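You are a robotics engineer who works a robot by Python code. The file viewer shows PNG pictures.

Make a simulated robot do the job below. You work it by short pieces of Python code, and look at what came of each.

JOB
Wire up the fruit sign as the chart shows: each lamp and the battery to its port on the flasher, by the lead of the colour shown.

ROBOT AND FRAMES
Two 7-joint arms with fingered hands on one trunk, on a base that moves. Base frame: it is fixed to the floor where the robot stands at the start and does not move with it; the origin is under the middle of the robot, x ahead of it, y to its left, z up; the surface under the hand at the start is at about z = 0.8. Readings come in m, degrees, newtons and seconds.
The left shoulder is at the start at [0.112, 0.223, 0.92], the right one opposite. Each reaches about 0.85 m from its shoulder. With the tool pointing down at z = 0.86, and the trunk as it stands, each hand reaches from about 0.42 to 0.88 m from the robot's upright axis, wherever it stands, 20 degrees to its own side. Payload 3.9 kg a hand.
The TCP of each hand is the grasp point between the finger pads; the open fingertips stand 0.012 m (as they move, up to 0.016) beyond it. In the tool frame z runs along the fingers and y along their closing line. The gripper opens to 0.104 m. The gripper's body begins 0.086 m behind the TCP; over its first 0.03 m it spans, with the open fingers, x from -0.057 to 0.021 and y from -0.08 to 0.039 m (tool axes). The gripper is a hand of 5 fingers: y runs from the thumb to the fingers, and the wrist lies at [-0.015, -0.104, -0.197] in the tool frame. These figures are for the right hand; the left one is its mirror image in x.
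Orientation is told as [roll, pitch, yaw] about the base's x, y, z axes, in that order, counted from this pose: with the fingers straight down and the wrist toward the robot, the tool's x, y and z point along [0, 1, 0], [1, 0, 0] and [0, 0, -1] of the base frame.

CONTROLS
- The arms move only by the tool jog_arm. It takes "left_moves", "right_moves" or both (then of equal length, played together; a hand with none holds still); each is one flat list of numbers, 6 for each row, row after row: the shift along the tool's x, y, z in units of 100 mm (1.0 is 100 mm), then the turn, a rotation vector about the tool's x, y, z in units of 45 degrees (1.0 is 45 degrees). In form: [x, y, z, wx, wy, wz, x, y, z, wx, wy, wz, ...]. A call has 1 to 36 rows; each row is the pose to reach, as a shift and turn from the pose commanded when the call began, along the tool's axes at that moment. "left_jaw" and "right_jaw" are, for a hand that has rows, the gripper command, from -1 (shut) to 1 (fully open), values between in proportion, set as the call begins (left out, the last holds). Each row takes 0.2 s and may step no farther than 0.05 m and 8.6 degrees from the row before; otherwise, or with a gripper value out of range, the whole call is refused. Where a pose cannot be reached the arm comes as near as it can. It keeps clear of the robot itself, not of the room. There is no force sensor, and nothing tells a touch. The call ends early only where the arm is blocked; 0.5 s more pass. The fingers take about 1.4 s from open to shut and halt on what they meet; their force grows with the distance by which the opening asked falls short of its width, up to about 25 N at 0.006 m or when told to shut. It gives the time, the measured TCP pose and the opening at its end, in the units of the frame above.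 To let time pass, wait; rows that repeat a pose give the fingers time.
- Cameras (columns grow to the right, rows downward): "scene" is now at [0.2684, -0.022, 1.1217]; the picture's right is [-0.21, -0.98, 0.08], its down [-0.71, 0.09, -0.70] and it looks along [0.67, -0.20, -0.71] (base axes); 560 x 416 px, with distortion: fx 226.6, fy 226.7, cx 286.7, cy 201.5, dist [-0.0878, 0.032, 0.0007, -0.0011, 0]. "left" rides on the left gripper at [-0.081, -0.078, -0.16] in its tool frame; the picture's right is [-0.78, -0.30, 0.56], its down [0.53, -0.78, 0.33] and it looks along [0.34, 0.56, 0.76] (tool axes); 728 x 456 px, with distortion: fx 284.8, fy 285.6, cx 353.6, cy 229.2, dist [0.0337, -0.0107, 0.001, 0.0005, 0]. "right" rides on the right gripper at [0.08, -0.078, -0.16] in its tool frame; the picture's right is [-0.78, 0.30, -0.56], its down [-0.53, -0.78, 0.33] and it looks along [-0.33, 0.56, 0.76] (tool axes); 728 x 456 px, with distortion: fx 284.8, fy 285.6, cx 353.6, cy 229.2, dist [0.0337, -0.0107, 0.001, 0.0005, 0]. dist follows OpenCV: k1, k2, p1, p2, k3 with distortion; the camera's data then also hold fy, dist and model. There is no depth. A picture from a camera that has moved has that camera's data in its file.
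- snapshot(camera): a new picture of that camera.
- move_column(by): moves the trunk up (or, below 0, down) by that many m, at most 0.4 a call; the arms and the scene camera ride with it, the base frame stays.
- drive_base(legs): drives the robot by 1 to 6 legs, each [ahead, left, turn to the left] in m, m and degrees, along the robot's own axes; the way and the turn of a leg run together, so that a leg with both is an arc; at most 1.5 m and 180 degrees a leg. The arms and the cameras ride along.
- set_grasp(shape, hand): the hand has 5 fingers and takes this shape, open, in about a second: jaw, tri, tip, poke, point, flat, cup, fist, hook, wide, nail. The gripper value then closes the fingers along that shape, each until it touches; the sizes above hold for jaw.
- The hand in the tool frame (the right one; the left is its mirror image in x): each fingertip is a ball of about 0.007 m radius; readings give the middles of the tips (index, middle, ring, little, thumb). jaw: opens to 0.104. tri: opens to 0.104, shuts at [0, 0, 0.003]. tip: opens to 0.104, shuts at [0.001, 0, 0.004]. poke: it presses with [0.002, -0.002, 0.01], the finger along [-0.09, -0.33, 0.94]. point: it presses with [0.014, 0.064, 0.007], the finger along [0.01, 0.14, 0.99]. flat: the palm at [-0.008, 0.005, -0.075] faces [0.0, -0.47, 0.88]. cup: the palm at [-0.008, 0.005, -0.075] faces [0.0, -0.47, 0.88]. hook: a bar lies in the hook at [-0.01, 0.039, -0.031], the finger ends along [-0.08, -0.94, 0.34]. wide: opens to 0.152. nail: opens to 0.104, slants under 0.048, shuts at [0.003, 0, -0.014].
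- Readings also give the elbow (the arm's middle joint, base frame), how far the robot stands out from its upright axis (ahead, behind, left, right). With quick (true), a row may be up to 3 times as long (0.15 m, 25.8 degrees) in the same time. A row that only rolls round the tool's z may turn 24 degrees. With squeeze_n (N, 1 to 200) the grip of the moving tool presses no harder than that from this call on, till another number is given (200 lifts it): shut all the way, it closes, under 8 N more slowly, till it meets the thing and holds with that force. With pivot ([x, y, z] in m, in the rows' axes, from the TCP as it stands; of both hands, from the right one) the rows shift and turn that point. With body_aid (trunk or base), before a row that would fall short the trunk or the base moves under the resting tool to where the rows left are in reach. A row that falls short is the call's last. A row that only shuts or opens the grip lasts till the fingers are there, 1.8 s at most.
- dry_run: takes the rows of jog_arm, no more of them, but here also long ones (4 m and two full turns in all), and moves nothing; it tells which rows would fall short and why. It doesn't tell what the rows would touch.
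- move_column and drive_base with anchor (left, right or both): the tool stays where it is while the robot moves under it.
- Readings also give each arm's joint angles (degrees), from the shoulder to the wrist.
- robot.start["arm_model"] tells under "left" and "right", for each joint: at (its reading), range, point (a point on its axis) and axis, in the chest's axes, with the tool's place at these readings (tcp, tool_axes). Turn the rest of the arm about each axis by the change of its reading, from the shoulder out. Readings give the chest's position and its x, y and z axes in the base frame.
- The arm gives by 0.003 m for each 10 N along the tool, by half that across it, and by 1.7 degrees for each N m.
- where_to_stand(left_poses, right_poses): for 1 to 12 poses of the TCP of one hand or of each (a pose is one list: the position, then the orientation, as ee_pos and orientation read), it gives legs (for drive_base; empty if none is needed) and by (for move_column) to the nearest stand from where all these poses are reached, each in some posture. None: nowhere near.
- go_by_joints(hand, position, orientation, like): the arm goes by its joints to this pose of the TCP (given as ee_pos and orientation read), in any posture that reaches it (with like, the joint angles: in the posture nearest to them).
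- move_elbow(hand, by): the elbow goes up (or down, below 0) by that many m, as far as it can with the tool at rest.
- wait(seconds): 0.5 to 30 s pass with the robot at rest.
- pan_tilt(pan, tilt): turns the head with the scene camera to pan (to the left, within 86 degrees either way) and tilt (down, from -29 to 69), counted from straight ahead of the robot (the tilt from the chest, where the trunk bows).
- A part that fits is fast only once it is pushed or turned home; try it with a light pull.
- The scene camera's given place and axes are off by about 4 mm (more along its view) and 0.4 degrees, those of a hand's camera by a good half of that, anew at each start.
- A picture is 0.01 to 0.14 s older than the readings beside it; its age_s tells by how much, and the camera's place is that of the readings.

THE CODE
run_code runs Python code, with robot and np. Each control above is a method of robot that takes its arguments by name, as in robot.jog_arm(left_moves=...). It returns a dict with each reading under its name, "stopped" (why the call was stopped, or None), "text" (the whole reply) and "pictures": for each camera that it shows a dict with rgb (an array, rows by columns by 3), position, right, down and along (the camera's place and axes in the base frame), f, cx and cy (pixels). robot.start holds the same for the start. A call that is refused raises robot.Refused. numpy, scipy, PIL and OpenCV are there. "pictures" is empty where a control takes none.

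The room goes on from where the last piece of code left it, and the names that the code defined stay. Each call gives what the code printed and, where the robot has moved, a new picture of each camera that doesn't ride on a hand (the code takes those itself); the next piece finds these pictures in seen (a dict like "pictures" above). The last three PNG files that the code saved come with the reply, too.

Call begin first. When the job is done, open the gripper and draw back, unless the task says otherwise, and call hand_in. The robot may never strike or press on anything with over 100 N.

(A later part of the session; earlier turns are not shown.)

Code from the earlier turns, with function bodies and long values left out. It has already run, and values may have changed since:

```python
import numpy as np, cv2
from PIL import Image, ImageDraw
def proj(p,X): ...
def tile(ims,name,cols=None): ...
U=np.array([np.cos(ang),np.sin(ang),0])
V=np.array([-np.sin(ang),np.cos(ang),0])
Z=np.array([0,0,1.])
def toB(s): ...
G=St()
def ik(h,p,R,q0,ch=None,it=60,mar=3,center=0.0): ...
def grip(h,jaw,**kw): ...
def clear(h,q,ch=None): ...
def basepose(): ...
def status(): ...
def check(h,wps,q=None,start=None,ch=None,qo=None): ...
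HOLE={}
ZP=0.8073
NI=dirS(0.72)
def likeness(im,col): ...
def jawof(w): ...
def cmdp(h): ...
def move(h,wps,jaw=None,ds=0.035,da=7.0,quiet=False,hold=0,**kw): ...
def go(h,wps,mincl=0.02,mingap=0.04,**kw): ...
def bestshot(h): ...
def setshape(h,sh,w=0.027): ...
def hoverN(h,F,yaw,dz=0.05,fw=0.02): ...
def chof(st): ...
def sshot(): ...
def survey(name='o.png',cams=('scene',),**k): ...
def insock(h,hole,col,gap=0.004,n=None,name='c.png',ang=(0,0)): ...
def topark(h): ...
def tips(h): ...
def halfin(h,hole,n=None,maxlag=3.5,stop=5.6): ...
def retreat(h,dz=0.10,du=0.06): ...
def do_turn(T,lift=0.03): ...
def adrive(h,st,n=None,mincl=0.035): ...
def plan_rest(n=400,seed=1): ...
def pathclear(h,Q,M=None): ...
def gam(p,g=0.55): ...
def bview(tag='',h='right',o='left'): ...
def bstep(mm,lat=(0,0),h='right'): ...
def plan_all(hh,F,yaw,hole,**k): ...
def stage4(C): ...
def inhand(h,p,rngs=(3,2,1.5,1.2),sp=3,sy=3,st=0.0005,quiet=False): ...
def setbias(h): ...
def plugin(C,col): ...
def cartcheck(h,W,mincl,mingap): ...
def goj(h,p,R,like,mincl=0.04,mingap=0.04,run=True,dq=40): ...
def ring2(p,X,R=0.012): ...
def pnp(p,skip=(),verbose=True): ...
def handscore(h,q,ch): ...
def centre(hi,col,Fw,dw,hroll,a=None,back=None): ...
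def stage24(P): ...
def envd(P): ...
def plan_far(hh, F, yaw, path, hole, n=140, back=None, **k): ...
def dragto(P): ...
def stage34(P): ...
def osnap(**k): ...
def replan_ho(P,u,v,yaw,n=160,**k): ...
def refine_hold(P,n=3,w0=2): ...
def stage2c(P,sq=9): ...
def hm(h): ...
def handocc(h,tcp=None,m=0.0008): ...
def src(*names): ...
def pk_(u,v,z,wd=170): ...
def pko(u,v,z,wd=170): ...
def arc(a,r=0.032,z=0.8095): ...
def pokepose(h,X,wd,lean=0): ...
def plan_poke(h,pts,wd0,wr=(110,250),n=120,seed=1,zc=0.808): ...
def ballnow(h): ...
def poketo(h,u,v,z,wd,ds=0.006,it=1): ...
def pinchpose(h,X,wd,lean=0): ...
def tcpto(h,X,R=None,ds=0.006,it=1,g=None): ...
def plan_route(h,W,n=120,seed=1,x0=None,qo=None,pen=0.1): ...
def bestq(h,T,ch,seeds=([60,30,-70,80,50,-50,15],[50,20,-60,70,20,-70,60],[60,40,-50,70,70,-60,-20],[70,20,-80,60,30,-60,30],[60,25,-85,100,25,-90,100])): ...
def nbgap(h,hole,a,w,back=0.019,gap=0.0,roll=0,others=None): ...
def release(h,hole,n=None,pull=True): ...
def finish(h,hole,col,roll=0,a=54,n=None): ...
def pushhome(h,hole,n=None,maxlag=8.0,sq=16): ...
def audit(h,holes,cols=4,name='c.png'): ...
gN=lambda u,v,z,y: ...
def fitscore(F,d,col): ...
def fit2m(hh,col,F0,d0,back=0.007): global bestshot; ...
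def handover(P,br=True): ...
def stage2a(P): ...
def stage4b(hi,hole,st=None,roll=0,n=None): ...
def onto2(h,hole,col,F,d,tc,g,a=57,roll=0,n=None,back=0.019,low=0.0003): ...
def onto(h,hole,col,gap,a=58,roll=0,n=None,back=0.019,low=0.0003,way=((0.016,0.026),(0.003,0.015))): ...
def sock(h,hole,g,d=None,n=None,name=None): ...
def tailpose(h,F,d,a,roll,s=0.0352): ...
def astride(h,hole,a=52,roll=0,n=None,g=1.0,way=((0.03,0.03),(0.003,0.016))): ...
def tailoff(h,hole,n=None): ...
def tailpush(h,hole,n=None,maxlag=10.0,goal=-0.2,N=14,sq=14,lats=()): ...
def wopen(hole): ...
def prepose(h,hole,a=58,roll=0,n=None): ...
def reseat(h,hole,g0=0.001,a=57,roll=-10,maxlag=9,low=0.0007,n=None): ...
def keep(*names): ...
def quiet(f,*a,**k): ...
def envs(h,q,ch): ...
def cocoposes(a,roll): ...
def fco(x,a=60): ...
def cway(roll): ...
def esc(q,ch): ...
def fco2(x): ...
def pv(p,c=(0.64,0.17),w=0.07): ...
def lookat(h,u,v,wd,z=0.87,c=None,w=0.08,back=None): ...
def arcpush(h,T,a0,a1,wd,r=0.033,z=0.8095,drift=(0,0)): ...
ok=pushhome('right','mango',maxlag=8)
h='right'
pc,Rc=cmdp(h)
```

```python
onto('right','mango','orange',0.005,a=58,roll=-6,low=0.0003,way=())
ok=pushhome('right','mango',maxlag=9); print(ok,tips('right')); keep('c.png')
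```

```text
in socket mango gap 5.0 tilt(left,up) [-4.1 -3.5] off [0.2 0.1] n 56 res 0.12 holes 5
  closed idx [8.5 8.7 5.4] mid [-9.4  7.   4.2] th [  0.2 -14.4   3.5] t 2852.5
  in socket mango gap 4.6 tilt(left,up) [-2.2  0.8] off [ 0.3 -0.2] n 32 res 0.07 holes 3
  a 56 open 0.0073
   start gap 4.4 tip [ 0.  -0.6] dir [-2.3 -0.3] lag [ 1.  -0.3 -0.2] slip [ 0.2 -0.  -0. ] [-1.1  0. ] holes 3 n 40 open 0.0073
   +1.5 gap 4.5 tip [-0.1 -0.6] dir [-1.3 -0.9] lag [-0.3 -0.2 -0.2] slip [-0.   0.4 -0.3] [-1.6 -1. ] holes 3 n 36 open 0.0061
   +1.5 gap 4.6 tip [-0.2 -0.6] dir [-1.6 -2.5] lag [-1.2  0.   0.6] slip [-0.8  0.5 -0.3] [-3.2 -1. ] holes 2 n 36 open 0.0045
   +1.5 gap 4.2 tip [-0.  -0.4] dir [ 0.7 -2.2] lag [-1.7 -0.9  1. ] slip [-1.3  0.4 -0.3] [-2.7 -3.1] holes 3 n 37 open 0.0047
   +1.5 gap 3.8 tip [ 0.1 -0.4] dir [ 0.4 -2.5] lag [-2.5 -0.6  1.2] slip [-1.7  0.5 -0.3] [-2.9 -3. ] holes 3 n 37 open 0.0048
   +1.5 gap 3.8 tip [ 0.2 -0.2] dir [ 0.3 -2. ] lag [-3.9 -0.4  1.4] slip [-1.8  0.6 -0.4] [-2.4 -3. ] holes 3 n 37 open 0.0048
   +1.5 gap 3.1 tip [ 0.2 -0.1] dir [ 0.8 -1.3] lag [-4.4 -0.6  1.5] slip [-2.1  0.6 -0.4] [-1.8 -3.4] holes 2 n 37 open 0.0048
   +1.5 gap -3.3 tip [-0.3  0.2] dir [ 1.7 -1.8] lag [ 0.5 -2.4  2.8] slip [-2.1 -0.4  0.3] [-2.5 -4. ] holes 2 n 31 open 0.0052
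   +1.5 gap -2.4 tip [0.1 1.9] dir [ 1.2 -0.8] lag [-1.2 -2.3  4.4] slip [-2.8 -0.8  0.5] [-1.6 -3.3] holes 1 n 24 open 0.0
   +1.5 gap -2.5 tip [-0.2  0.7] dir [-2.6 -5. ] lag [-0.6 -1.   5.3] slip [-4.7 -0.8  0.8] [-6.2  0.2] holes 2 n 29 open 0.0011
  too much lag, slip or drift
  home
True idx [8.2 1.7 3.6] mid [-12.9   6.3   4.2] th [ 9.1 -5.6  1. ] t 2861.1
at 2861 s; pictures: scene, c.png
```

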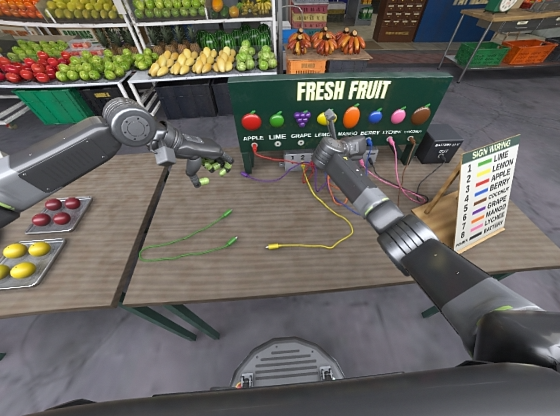

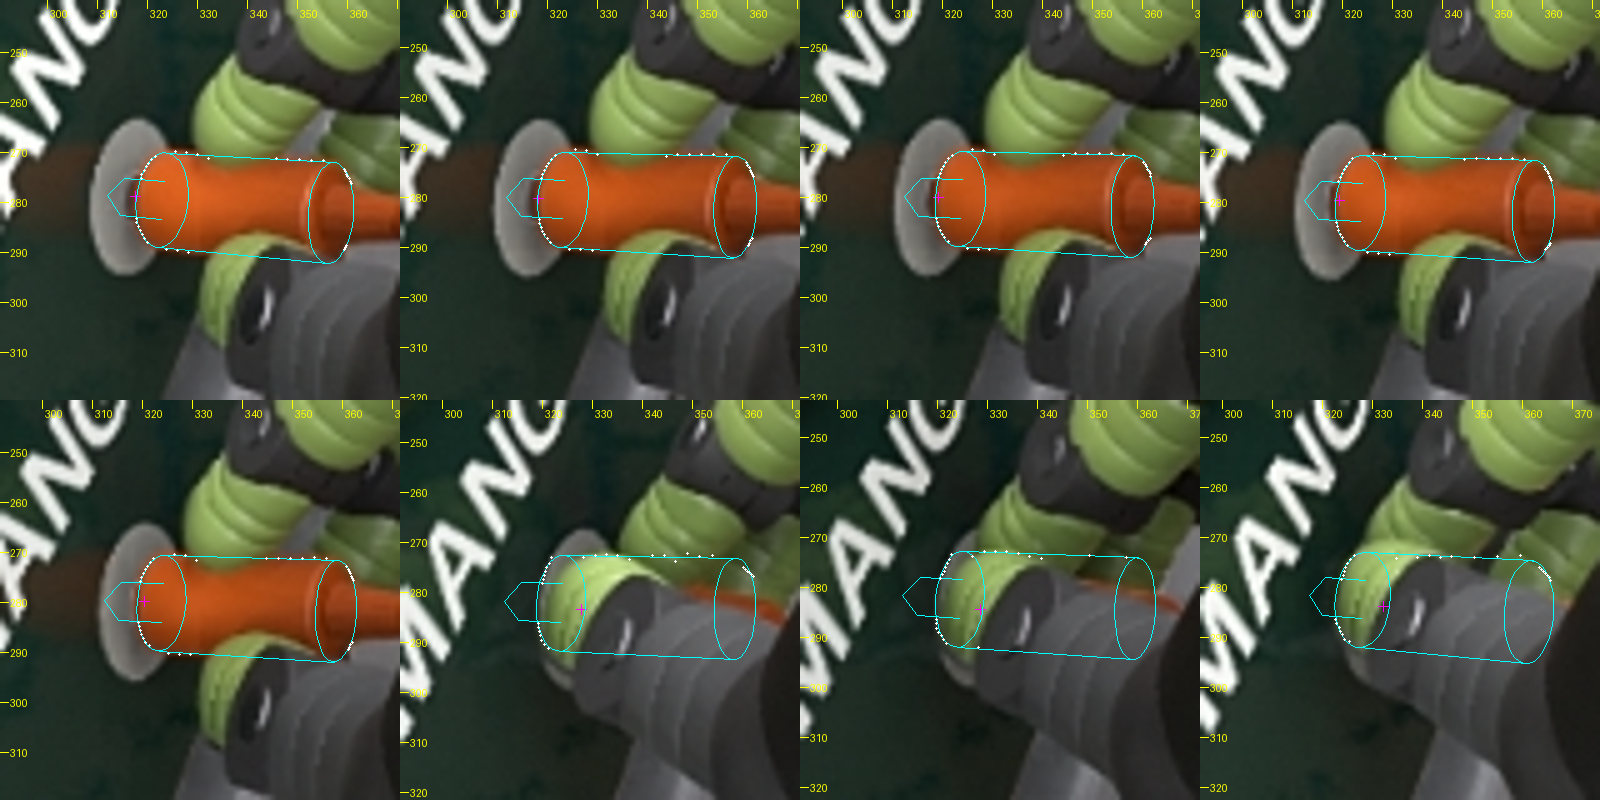

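```python
p=bestshot('right'); a=Image.fromarray(p['rgb']); 
s=sshot(); b=Image.fromarray(s['rgb']).crop((270,100,410,220)).resize((840,720),Image.LANCZOS)
l=Image.fromarray(bestshot('left')['rgb'])
tile([a.crop((270,190,470,390)).resize((720,720),Image.LANCZOS),b,a,l],'c.png',cols=2); keep('c.png'); status()
```

```text
base [0.082 0.158 0.3  ] chest z 1.2074 gap 0.221
  left [0.5728 0.3086 1.0142] [ 80.  50. -75. 102.  88. -61.  -5.] (0.211, 'palm-sign') open 0.0282
  right [ 0.8138 -0.1037  0.9422] [ 52.   9. -38.  55. -32. -73. 140.] (0.061, 'palm-sign') open 0.0011
at 2861 s; pictures: c.png
```

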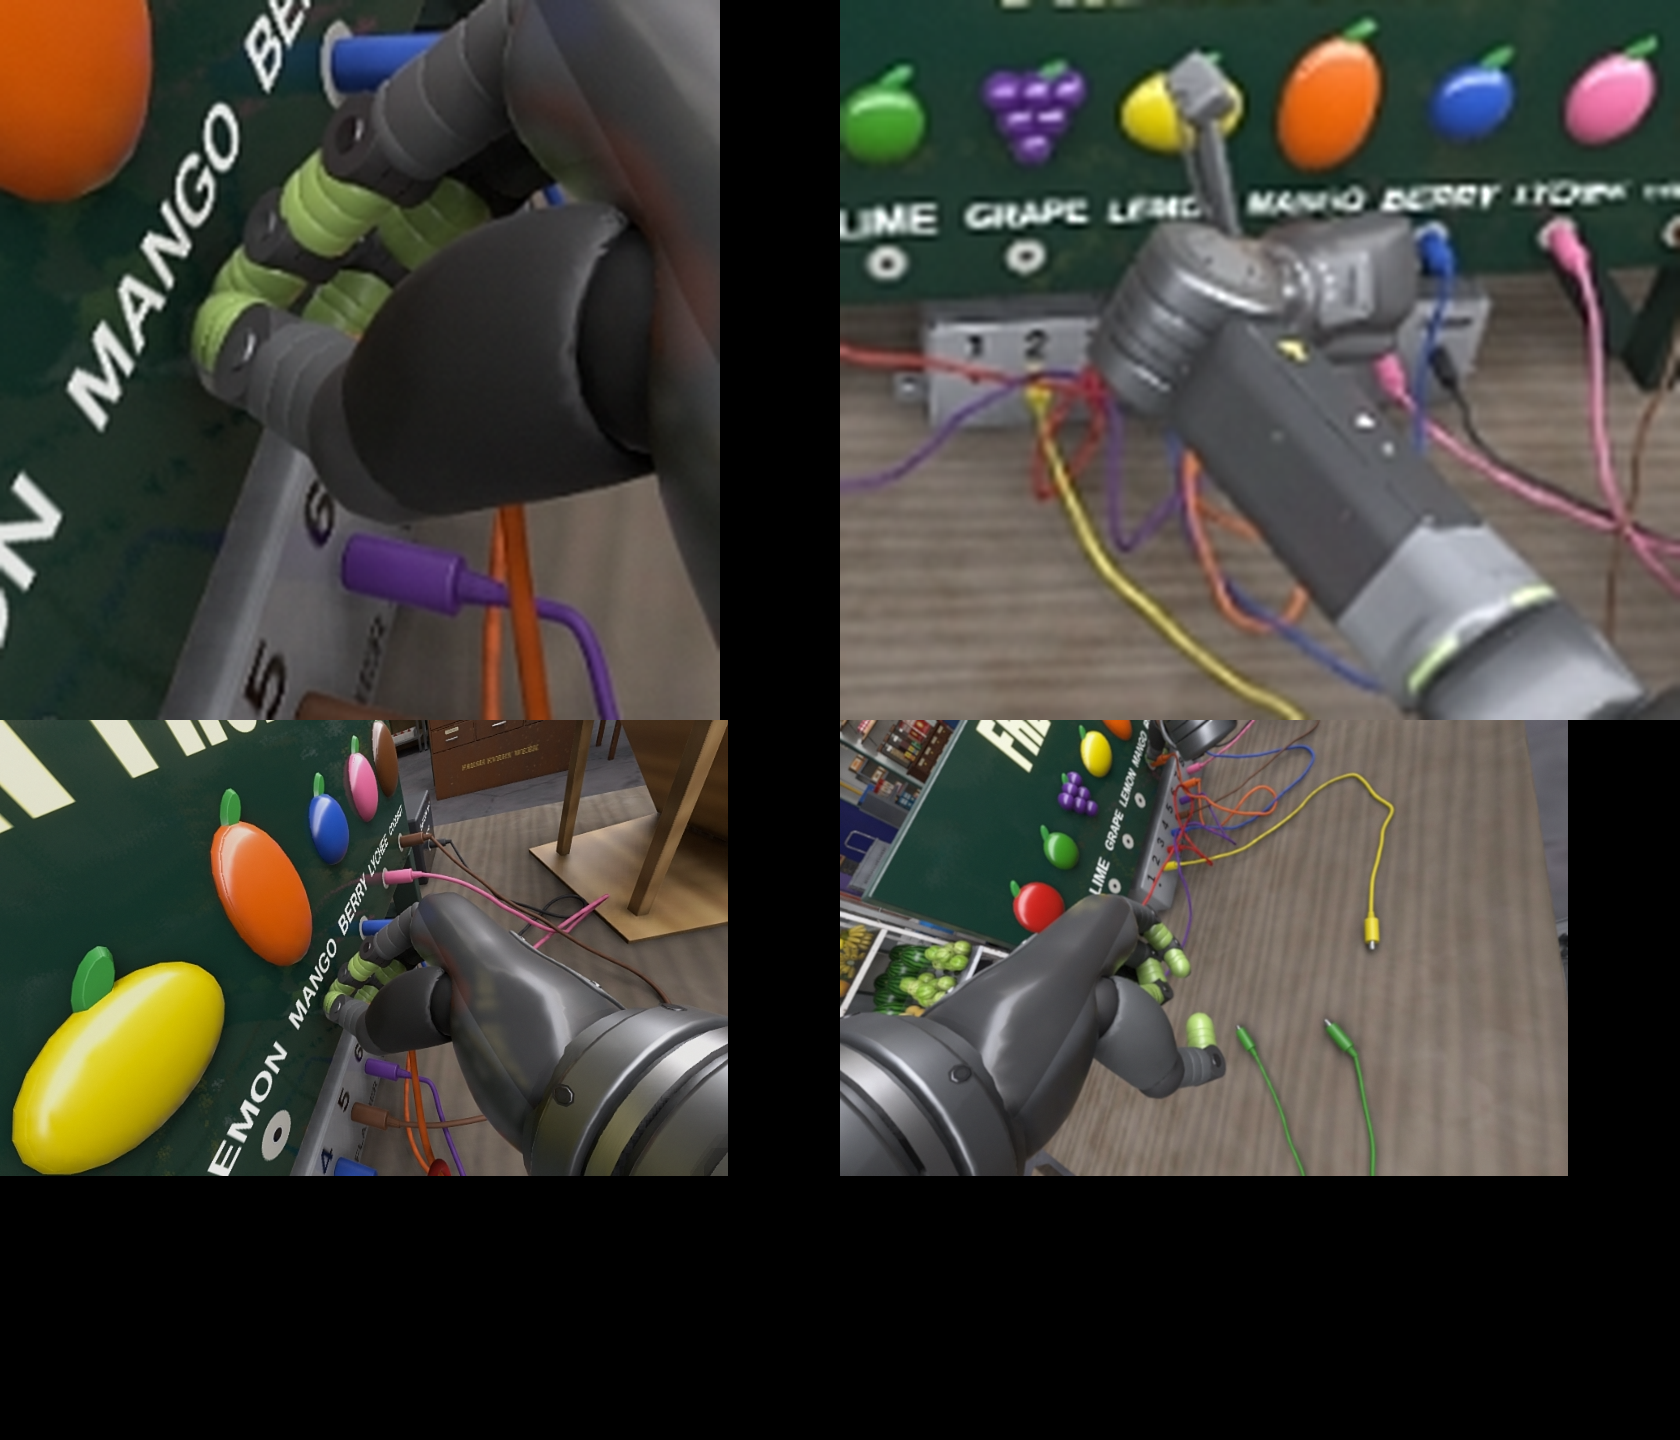

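```python
pl=bestshot('left'); xy=proj(pl,np.array([HOLE['mango'],HOLE['mango']-NI*0.035])); print(xy)
x,y=xy[0]; im=Image.fromarray(pl['rgb']).crop((int(x-40),max(0,int(y-45)),int(x+70),max(0,int(y-45))+110)).resize((880,880),Image.LANCZOS); im.save('c.png'); keep('c.png')
```

```text
[[310.7923  42.5951]
 [325.6224  34.5894]]
at 2861 s; pictures: c.png
```

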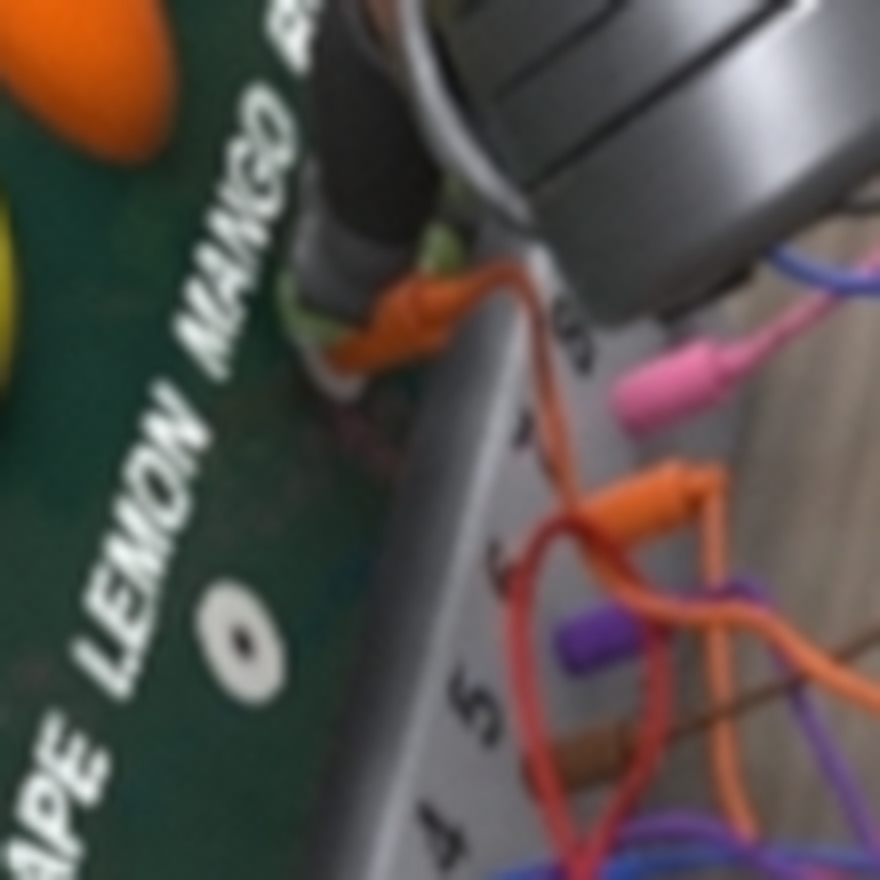

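```python
h='right'; grip(h,jawof(0.025)); G.held.pop(h,None); pc,Rc=cmdp(h); move(h,(pc-NI*0.007-Z*0.001,Rc),ds=0.003,quiet=True)
F,d,tc,g=insock(h,'mango','orange',0.002,NI,name='s.png'); keep('s.png'); print(tips('right'))
```

```text
in socket mango gap 2.6 tilt(left,up) [-1.7 -1.2] off [0.1 0.2] n 56 res 0.14 holes 2
idx [ 9.5 18.5  4. ] mid [-8.5 18.7  3.9] th [ -0.3 -20.    3.4] t 2865.0
at 2865 s; pictures: scene, s.png
```

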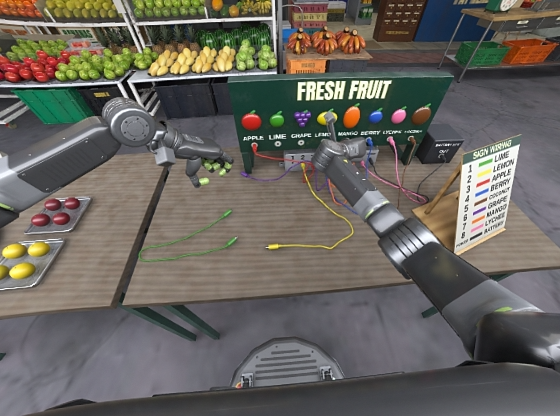

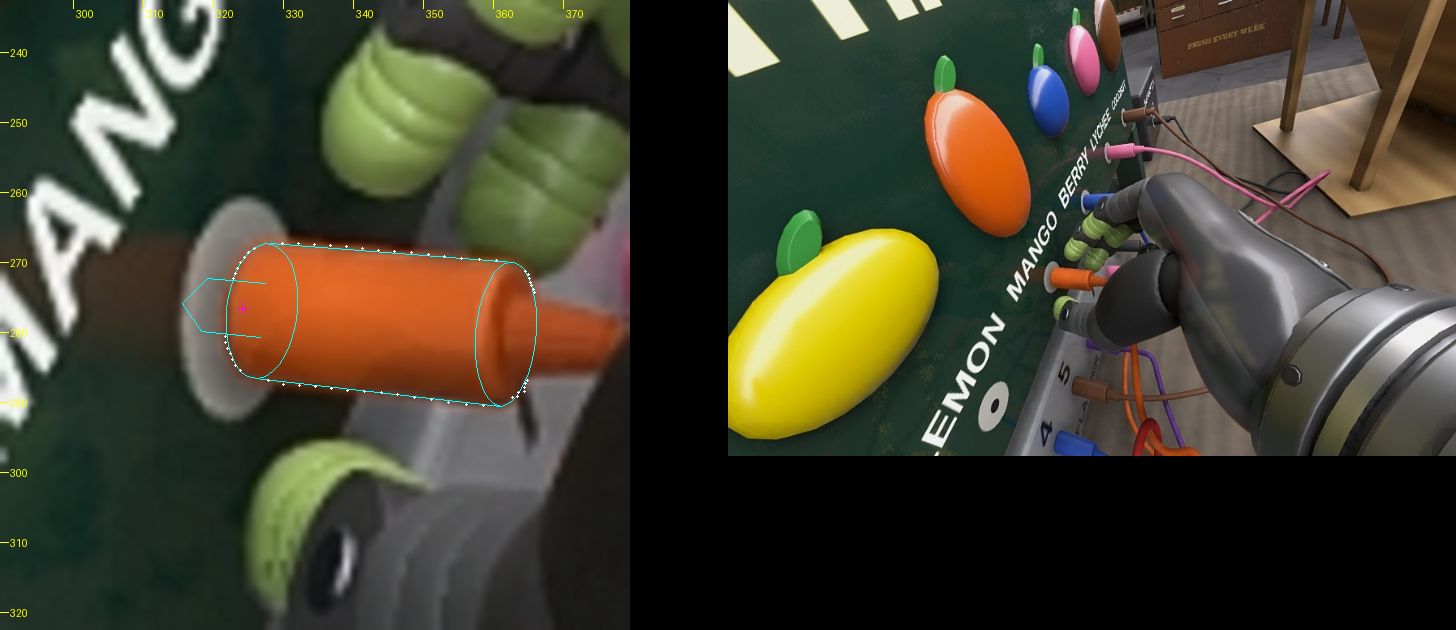

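```python
onto('right','mango','orange',0.0026,a=59,roll=-8,low=0.0011,way=())
ok=pushhome('right','mango',maxlag=9); print(ok,tips('right')); keep('c.png')
```

```text
in socket mango gap 2.5 tilt(left,up) [-1.7 -1.2] off [0.2 0.1] n 55 res 0.1 holes 3
  closed idx [ 9.4 11.3  4.2] mid [-9.1  9.7  4.3] th [  0.  -12.2   3.6] t 2868.1
  in socket mango gap 2.1 tilt(left,up) [ 0.5 -0.4] off [0.1 0.1] n 40 res 0.1 holes 4
  a 59 open 0.0071
   start gap 2.3 tip [0.5 0.5] dir [1.1 0.4] lag [ 1.7  1.5 -0.2] slip [-0.2 -0.1 -0.1] [ 0.9 -0.5] holes 4 n 40 open 0.0071
   +1.5 gap 2.1 tip [0.2 0.1] dir [ 2.2 -1.1] lag [ 0.5  1.  -0.1] slip [-0.4  0.3 -0.3] [-0.5 -1.7] holes 4 n 37 open 0.0066
   +1.5 gap 2.1 tip [0.2 0. ] dir [ 2.  -1.3] lag [-0.7  0.9 -0. ] slip [-0.6  0.4 -0.3] [-0.7 -1.7] holes 4 n 37 open 0.0066
   +1.5 gap 2.0 tip [ 0.2 -0.1] dir [ 1.6 -1.5] lag [-1.8  0.9 -0. ] slip [-0.9  0.4 -0.3] [-0.8 -1.5] holes 4 n 39 open 0.0067
   +1.5 gap 1.9 tip [0.2 0. ] dir [ 1.8 -0.8] lag [-2.8  0.7 -0.2] slip [-1.4  0.4 -0.4] [-0.1 -1.6] holes 3 n 38 open 0.0068
   +1.5 gap 1.1 tip [ 0.1 -0.1] dir [ 1.6 -1.6] lag [-3.4  0.5  0.2] slip [-1.4  0.4 -0.3] [-0.9 -1.5] holes 4 n 38 open 0.0068
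   +1.5 gap 0.2 tip [0.5 0.2] dir [ 2.  -0.7] lag [-3.8  0.4  0.2] slip [-1.6  0.3 -0.3] [ 0.  -1.9] holes 4 n 38 open 0.0068
   +1.5 gap 0.1 tip [0.4 0.3] dir [ 1.8 -0.1] lag [-5.   0.2 -0. ] slip [-1.8  0.2 -0.3] [ 0.7 -1.6] holes 4 n 38 open 0.0069
  home
True idx [ 8.9 10.3  2.6] mid [-8.7  8.9  3.3] th [ -0.1 -10.5   3. ] t 2873.1
at 2873 s; pictures: scene, c.png
```

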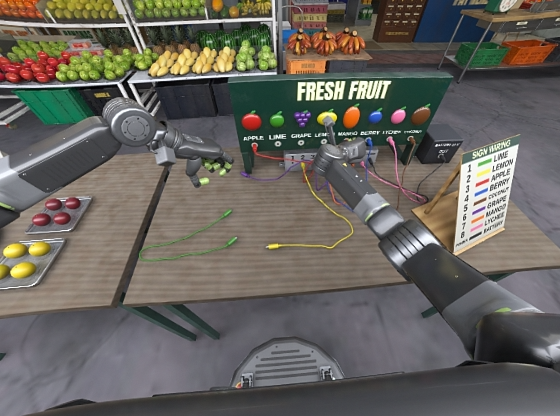

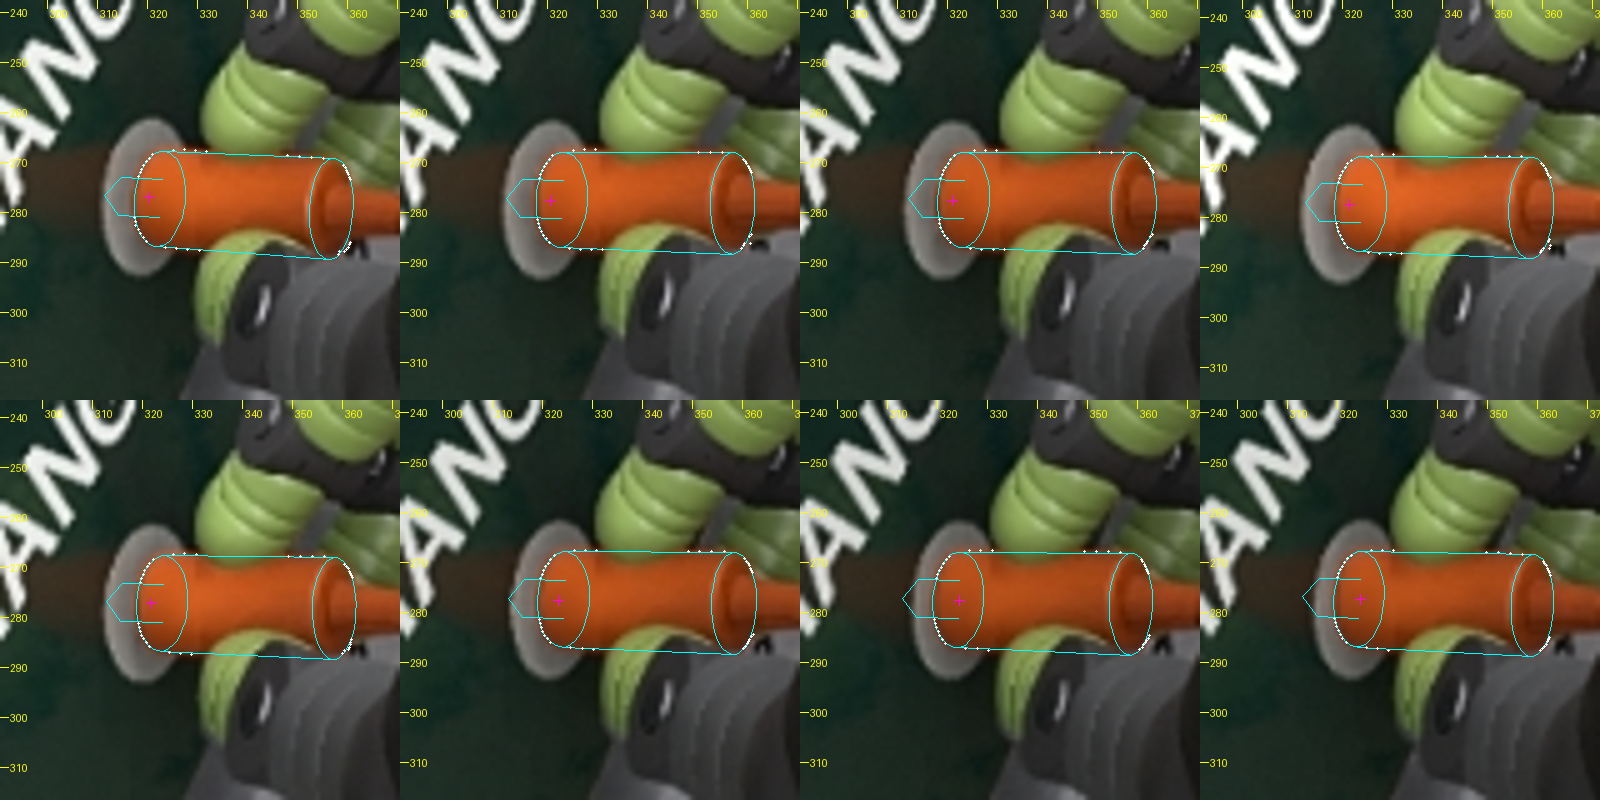

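```python
g=release('right','mango'); audit('right',['mango','berry','p5','p6','p7','p8'],name='d.png')
retreat('right'); topark('right')
hv=hoverN('left',toB([0.62,0.20,ZP]),25,dz=0.15)
go('left',hv,quiet=True)
p=bestshot('left'); Image.fromarray(p['rgb']).resize((1456,912),Image.LANCZOS).save('l.png'); survey(u0=0.42,u1=0.95,v0=-0.3,v1=0.4,res=0.0006); keep('l.png','o.png'); status()
```

```text
-6.9 gap 0.1 tip [0.5 0.4] dir [ 1.2 -0.1] lag [ 0.9  0.7 -0. ] slip [-0.7  0.4 -0.4] [ 0.3 -0.8] holes 4 n 39 open 0.0069
   -1.8 gap -0.0 tip [0.2 0. ] dir [ 0.2 -1. ] lag [ 2.  1. -0.] slip [-0.   0.6 -0.4] [-0.7  0.2] holes 4 n 38 open 0.0069
  light pull: gap 0.1 -> -0.0
   +2.2 gap 0.1 tip [0.3 0. ] dir [ 0.5 -1.2] lag [0.1 0.9 0.2] slip [-0.4  0.5 -0.4] [-0.7 -0.2] holes 4 n 38 open 0.0068
  in socket mango gap -0.0 tilt(left,up) [-0.2 -1.2] off [0.  0.1] n 56 res 0.1 holes 4
  in socket mango gap 0.0 tilt(left,up) [-0.2 -1.2] off [0.  0.1] n 56 res 0.09 holes 4
  in socket berry gap -0.0 tilt(left,up) [-0.6 -0.6] off [-0.   0.1] n 39 res 0.05 holes 4
  in socket p5 gap -0.1 tilt(left,up) [0.3 0.6] off [ 0.1 -0. ] n 47 res 0.05 holes 4
  in socket p6 gap 0.5 tilt(left,up) [-1.3  0.9] off [0. 0.] n 54 res 0.07 holes 4
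  in socket p7 gap 1.0 tilt(left,up) [0. 0.] off [0. 0.] n 0 res nan holes 4
  in socket p8 gap 1.0 tilt(left,up) [-1.4 -4.1] off [-0.2  0.1] n 56 res 0.1 holes 4
  reach right [ 52.  75. -17. 131.  74. -80.  92.] ((0.0876, 'easel'), 0.291, 11) elbow off 0.038
    at [ 0.503 -0.111  1.196] [ 49.  70. -11. 131.  72. -85.  91.] t 2886.5
base [0.082 0.158 0.3  ] chest z 1.2109 gap 0.313
  left [0.6359 0.2072 0.943 ] [ 76.  28. -78.  77.  88. -57. -21.] (0.14, 'flange-sign') open 0.0282
  right [ 0.5038 -0.1116  1.1959] [ 48.  70. -10. 131.  71. -85.  91.] (0.185, 'palm-easel') open 0.0257
at 2889 s; pictures: scene, d.png, l.png, o.png
```

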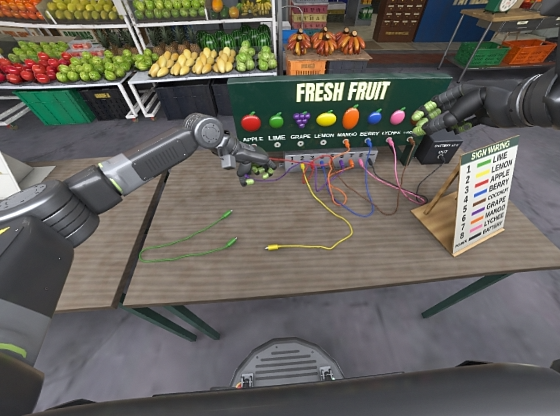

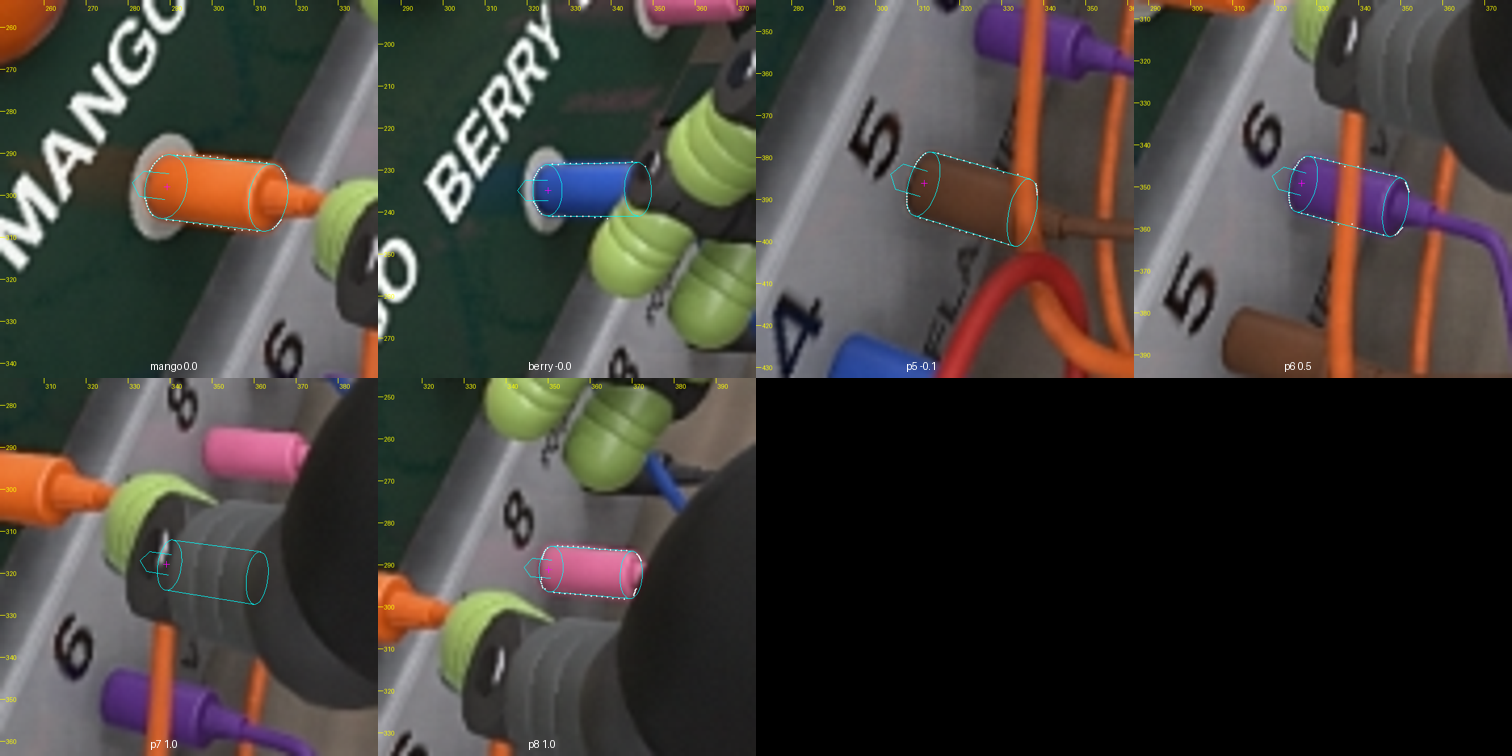

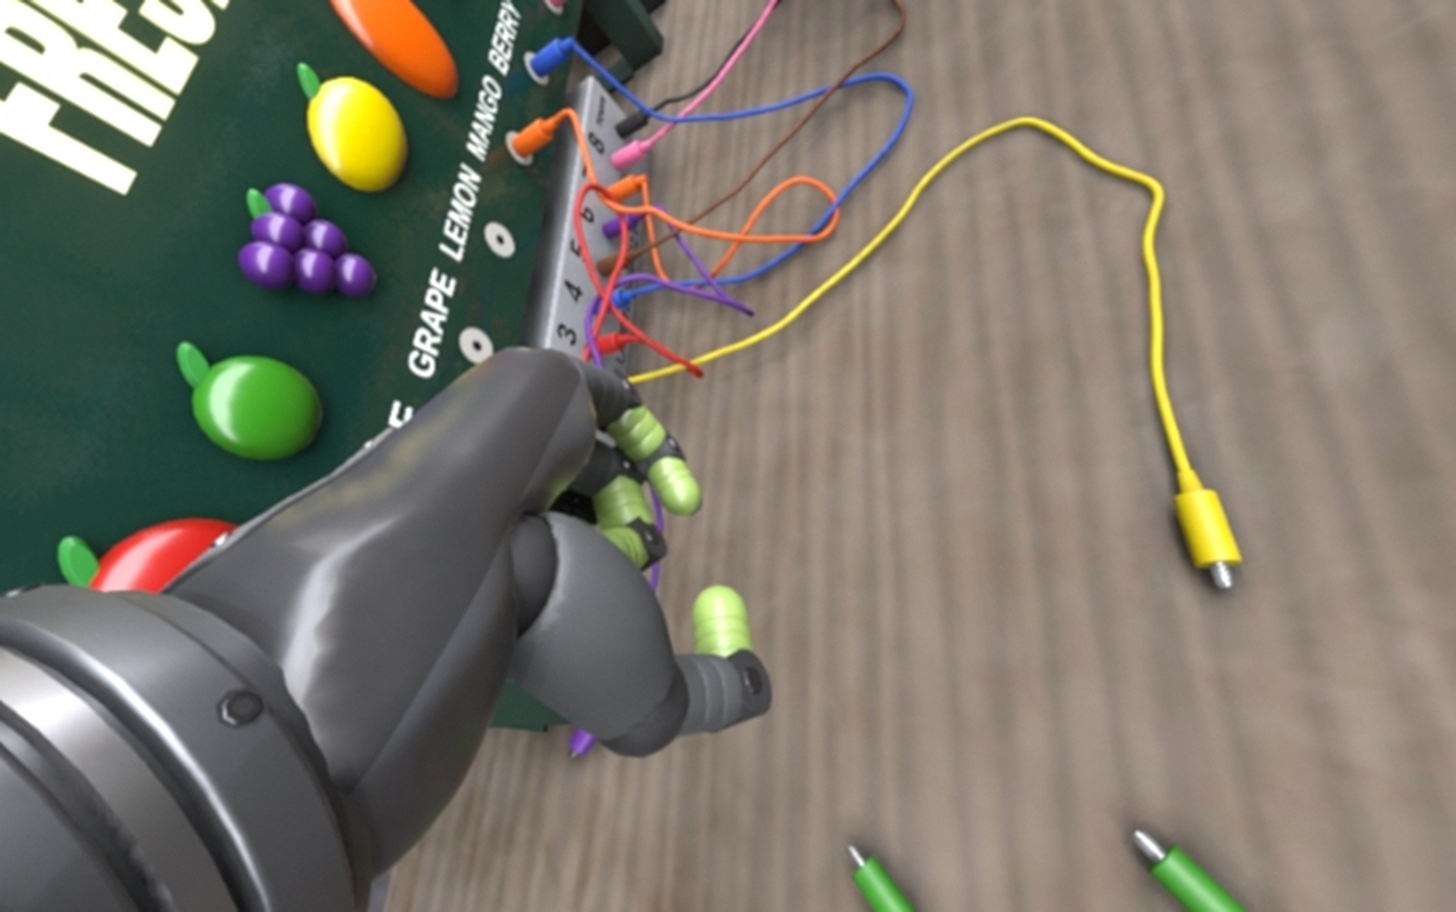

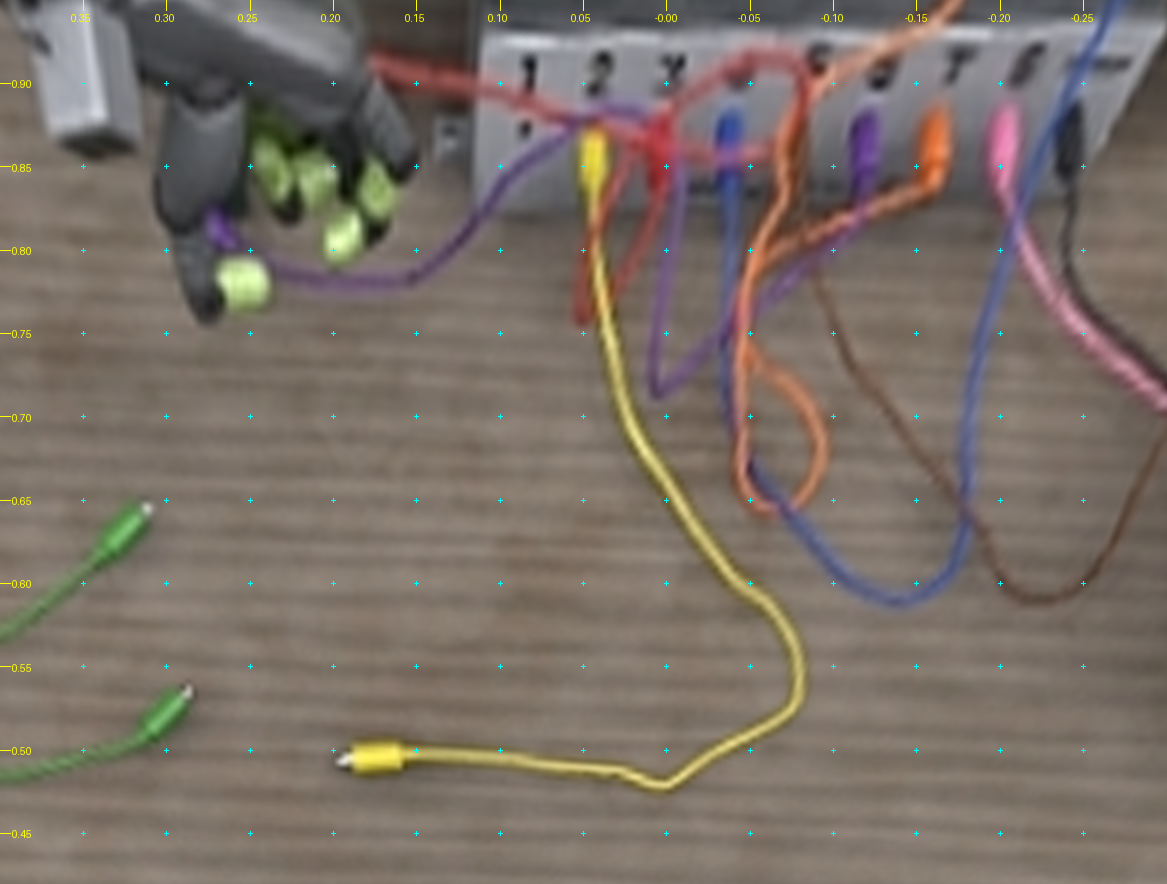

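```python
pc,Rc=cmdp('left'); go('left',(pc-U*0.06+V*0.05+Z*0.03,Rc),quiet=True)
setshape('left','poke'); grip('left',-1)
W=pokepose('left',toB([0.66,0.20,0.96]),165,40)
q,er=ik('left',*W,np.array([45,35,-50,100,20,-60,80.]),chof(basepose()),it=60,center=0.0,mar=6); print(q.round(0),er,clear('left',q))
c=check('left',[W]); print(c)
src('likeness'); src('proj')
```

```text
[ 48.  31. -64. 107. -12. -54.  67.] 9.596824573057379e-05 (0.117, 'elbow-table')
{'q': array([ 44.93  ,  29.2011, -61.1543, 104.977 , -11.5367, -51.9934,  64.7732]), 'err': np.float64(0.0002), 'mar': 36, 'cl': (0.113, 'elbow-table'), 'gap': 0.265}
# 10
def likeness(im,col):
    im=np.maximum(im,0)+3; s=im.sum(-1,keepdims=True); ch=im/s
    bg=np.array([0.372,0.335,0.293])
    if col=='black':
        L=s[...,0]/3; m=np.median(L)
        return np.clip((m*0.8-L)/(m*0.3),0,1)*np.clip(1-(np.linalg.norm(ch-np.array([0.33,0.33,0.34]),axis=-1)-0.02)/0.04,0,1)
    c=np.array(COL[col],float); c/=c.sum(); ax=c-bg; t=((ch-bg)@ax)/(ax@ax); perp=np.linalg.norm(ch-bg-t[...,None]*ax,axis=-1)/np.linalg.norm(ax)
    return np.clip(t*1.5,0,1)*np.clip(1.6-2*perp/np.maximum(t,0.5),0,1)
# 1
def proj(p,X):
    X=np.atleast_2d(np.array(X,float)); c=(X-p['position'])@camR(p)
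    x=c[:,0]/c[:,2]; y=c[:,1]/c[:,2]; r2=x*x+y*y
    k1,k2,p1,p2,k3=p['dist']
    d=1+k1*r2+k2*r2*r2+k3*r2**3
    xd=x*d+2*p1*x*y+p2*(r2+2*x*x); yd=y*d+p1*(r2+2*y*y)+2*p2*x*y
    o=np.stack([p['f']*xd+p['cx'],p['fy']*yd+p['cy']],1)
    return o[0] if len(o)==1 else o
at 2898 s; pictures: scene
```

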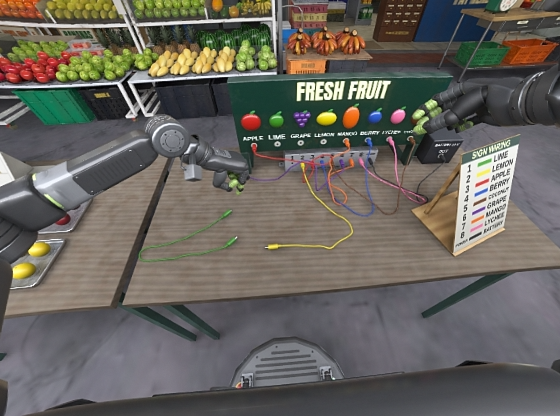

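```python
ps=[sshot()]
go('left',pokepose('left',toB([0.66,0.24,0.95]),175,35),quiet=True); ps.append(bestshot('left'))
go('left',pokepose('left',toB([0.73,0.19,0.97]),175,35),quiet=True); ps.append(bestshot('left'))
import cv2
def cord3d(ps,col,vs,ur=(0.68,0.825),zr=(0.80,0.95),top=2):
    Ms=[cv2.GaussianBlur(likeness(p['rgb'].astype(float),col).astype(np.float32),(0,0),0.7) for p in ps]
    uu,zz=np.meshgrid(np.arange(*ur,0.001),np.arange(*zr,0.001)); out=[]
    for v in vs:
        X=np.array([toB([0,v,0])])+uu.reshape(-1,1)*(toB([1,v,0])-toB([0,v,0]))+zz.reshape(-1,1)*Z; S=np.ones(len(X))
        for p,M in zip(ps,Ms):
            xy=proj(p,X).astype(np.float32); S*=cv2.remap(M,xy[:,:1].reshape(uu.shape),xy[:,1:].reshape(uu.shape),cv2.INTER_LINEAR).ravel()+0.02
        r=[]
        for k in range(top):
            i=S.argmax(); r.append((round(float(uu.ravel()[i]),3),round(float(zz.ravel()[i]),3),round(float(S[i]),2))); S[np.hypot(uu.ravel()-uu.ravel()[i],zz.ravel()-zz.ravel()[i])<0.015]=0
        print(col,'v %.2f'%v,r); out.append(r)
    return out
cord3d(ps,'red',np.arange(0.20,-0.08,-0.02)); cord3d(ps,'purple',np.arange(0.22,-0.02,-0.03))
tile([Image.fromarray(p['rgb']) for p in ps[1:]],'l.png'); keep('l.png')
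```

```text
red v 0.20 [(0.767, 0.931, 0.46), (0.781, 0.923, 0.27)]
red v 0.18 [(0.763, 0.928, 0.38), (0.777, 0.921, 0.2)]
red v 0.16 [(0.758, 0.925, 0.44), (0.772, 0.918, 0.33)]
red v 0.14 [(0.759, 0.921, 0.43), (0.773, 0.914, 0.38)]
red v 0.12 [(0.762, 0.917, 0.19), (0.748, 0.925, 0.1)]
red v 0.10 [(0.759, 0.914, 0.21), (0.745, 0.921, 0.04)]
red v 0.08 [(0.757, 0.91, 0.1), (0.743, 0.918, 0.04)]
red v 0.06 [(0.728, 0.87, 0.48), (0.712, 0.862, 0.46)]
red v 0.04 [(0.738, 0.915, 0.66), (0.75, 0.905, 0.61)]
red v 0.02 [(0.801, 0.856, 0.93), (0.813, 0.847, 0.83)]
red v 0.00 [(0.748, 0.935, 0.29), (0.76, 0.925, 0.24)]
red v -0.02 [(0.737, 0.911, 0.31), (0.73, 0.925, 0.23)]
red v -0.04 [(0.754, 0.906, 0.74), (0.759, 0.923, 0.55)]
red v -0.06 [(0.808, 0.848, 0.31), (0.792, 0.806, 0.3)]
red v -0.08 [(0.807, 0.891, 0.15), (0.799, 0.868, 0.02)]
purple v 0.22 [(0.776, 0.814, 0.33), (0.787, 0.803, 0.13)]
purple v 0.19 [(0.758, 0.827, 0.33), (0.769, 0.816, 0.17)]
purple v 0.16 [(0.746, 0.84, 0.35), (0.758, 0.829, 0.21)]
purple v 0.13 [(0.735, 0.87, 0.38), (0.724, 0.881, 0.38)]
purple v 0.10 [(0.738, 0.902, 0.47), (0.726, 0.912, 0.39)]
purple v 0.07 [(0.75, 0.912, 0.28), (0.738, 0.922, 0.19)]
purple v 0.04 [(0.758, 0.909, 0.28), (0.772, 0.903, 0.15)]
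purple v 0.01 [(0.745, 0.885, 0.5), (0.737, 0.872, 0.39)]
at 2902 s; pictures: scene, l.png
```

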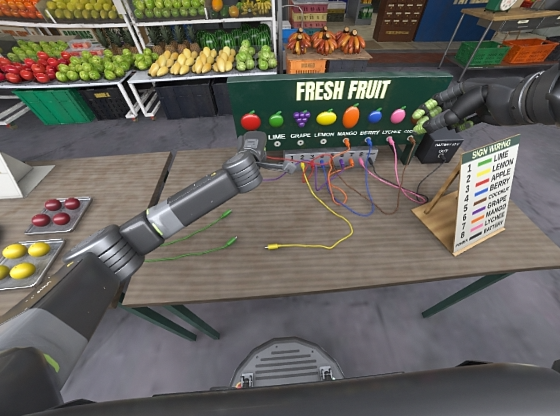

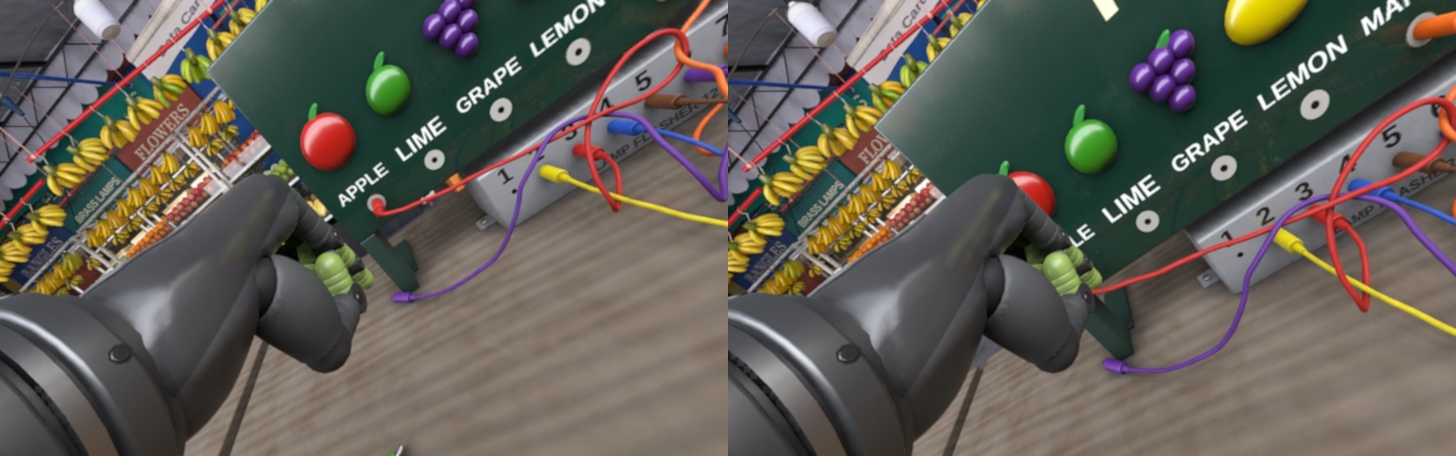

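```python
h='left'; ims=[]
def rk(u,v,z,lean=35,wd=178,ds=0.008,pic=True):
    go(h,pokepose(h,toB([u,v,z]),wd,lean),ds=ds,quiet=True,mincl=0.015)
    if pic: ims.append(Image.fromarray(bestshot(h)['rgb']))
rk(0.77,0.10,0.96,pic=False,ds=0.02); rk(0.792,0.088,0.935)
rk(0.790,0.088,0.895); rk(0.765,0.088,0.868); rk(0.74,0.085,0.848)
tile(ims,'l.png',cols=2); keep('l.png'); status()
```

```text
base [0.082 0.158 0.3  ] chest z 1.2087 gap 0.238
  left [0.7367 0.0889 0.8464] [ 59.  -2. -87.  54. -16. -54.  96.] (0.085, 'flange-table') open 0.0
  right [ 0.5046 -0.1113  1.1967] [ 49.  70. -11. 131.  72. -85.  91.] (0.184, 'palm-easel') open 0.0257
at 2911 s; pictures: scene, l.png
```

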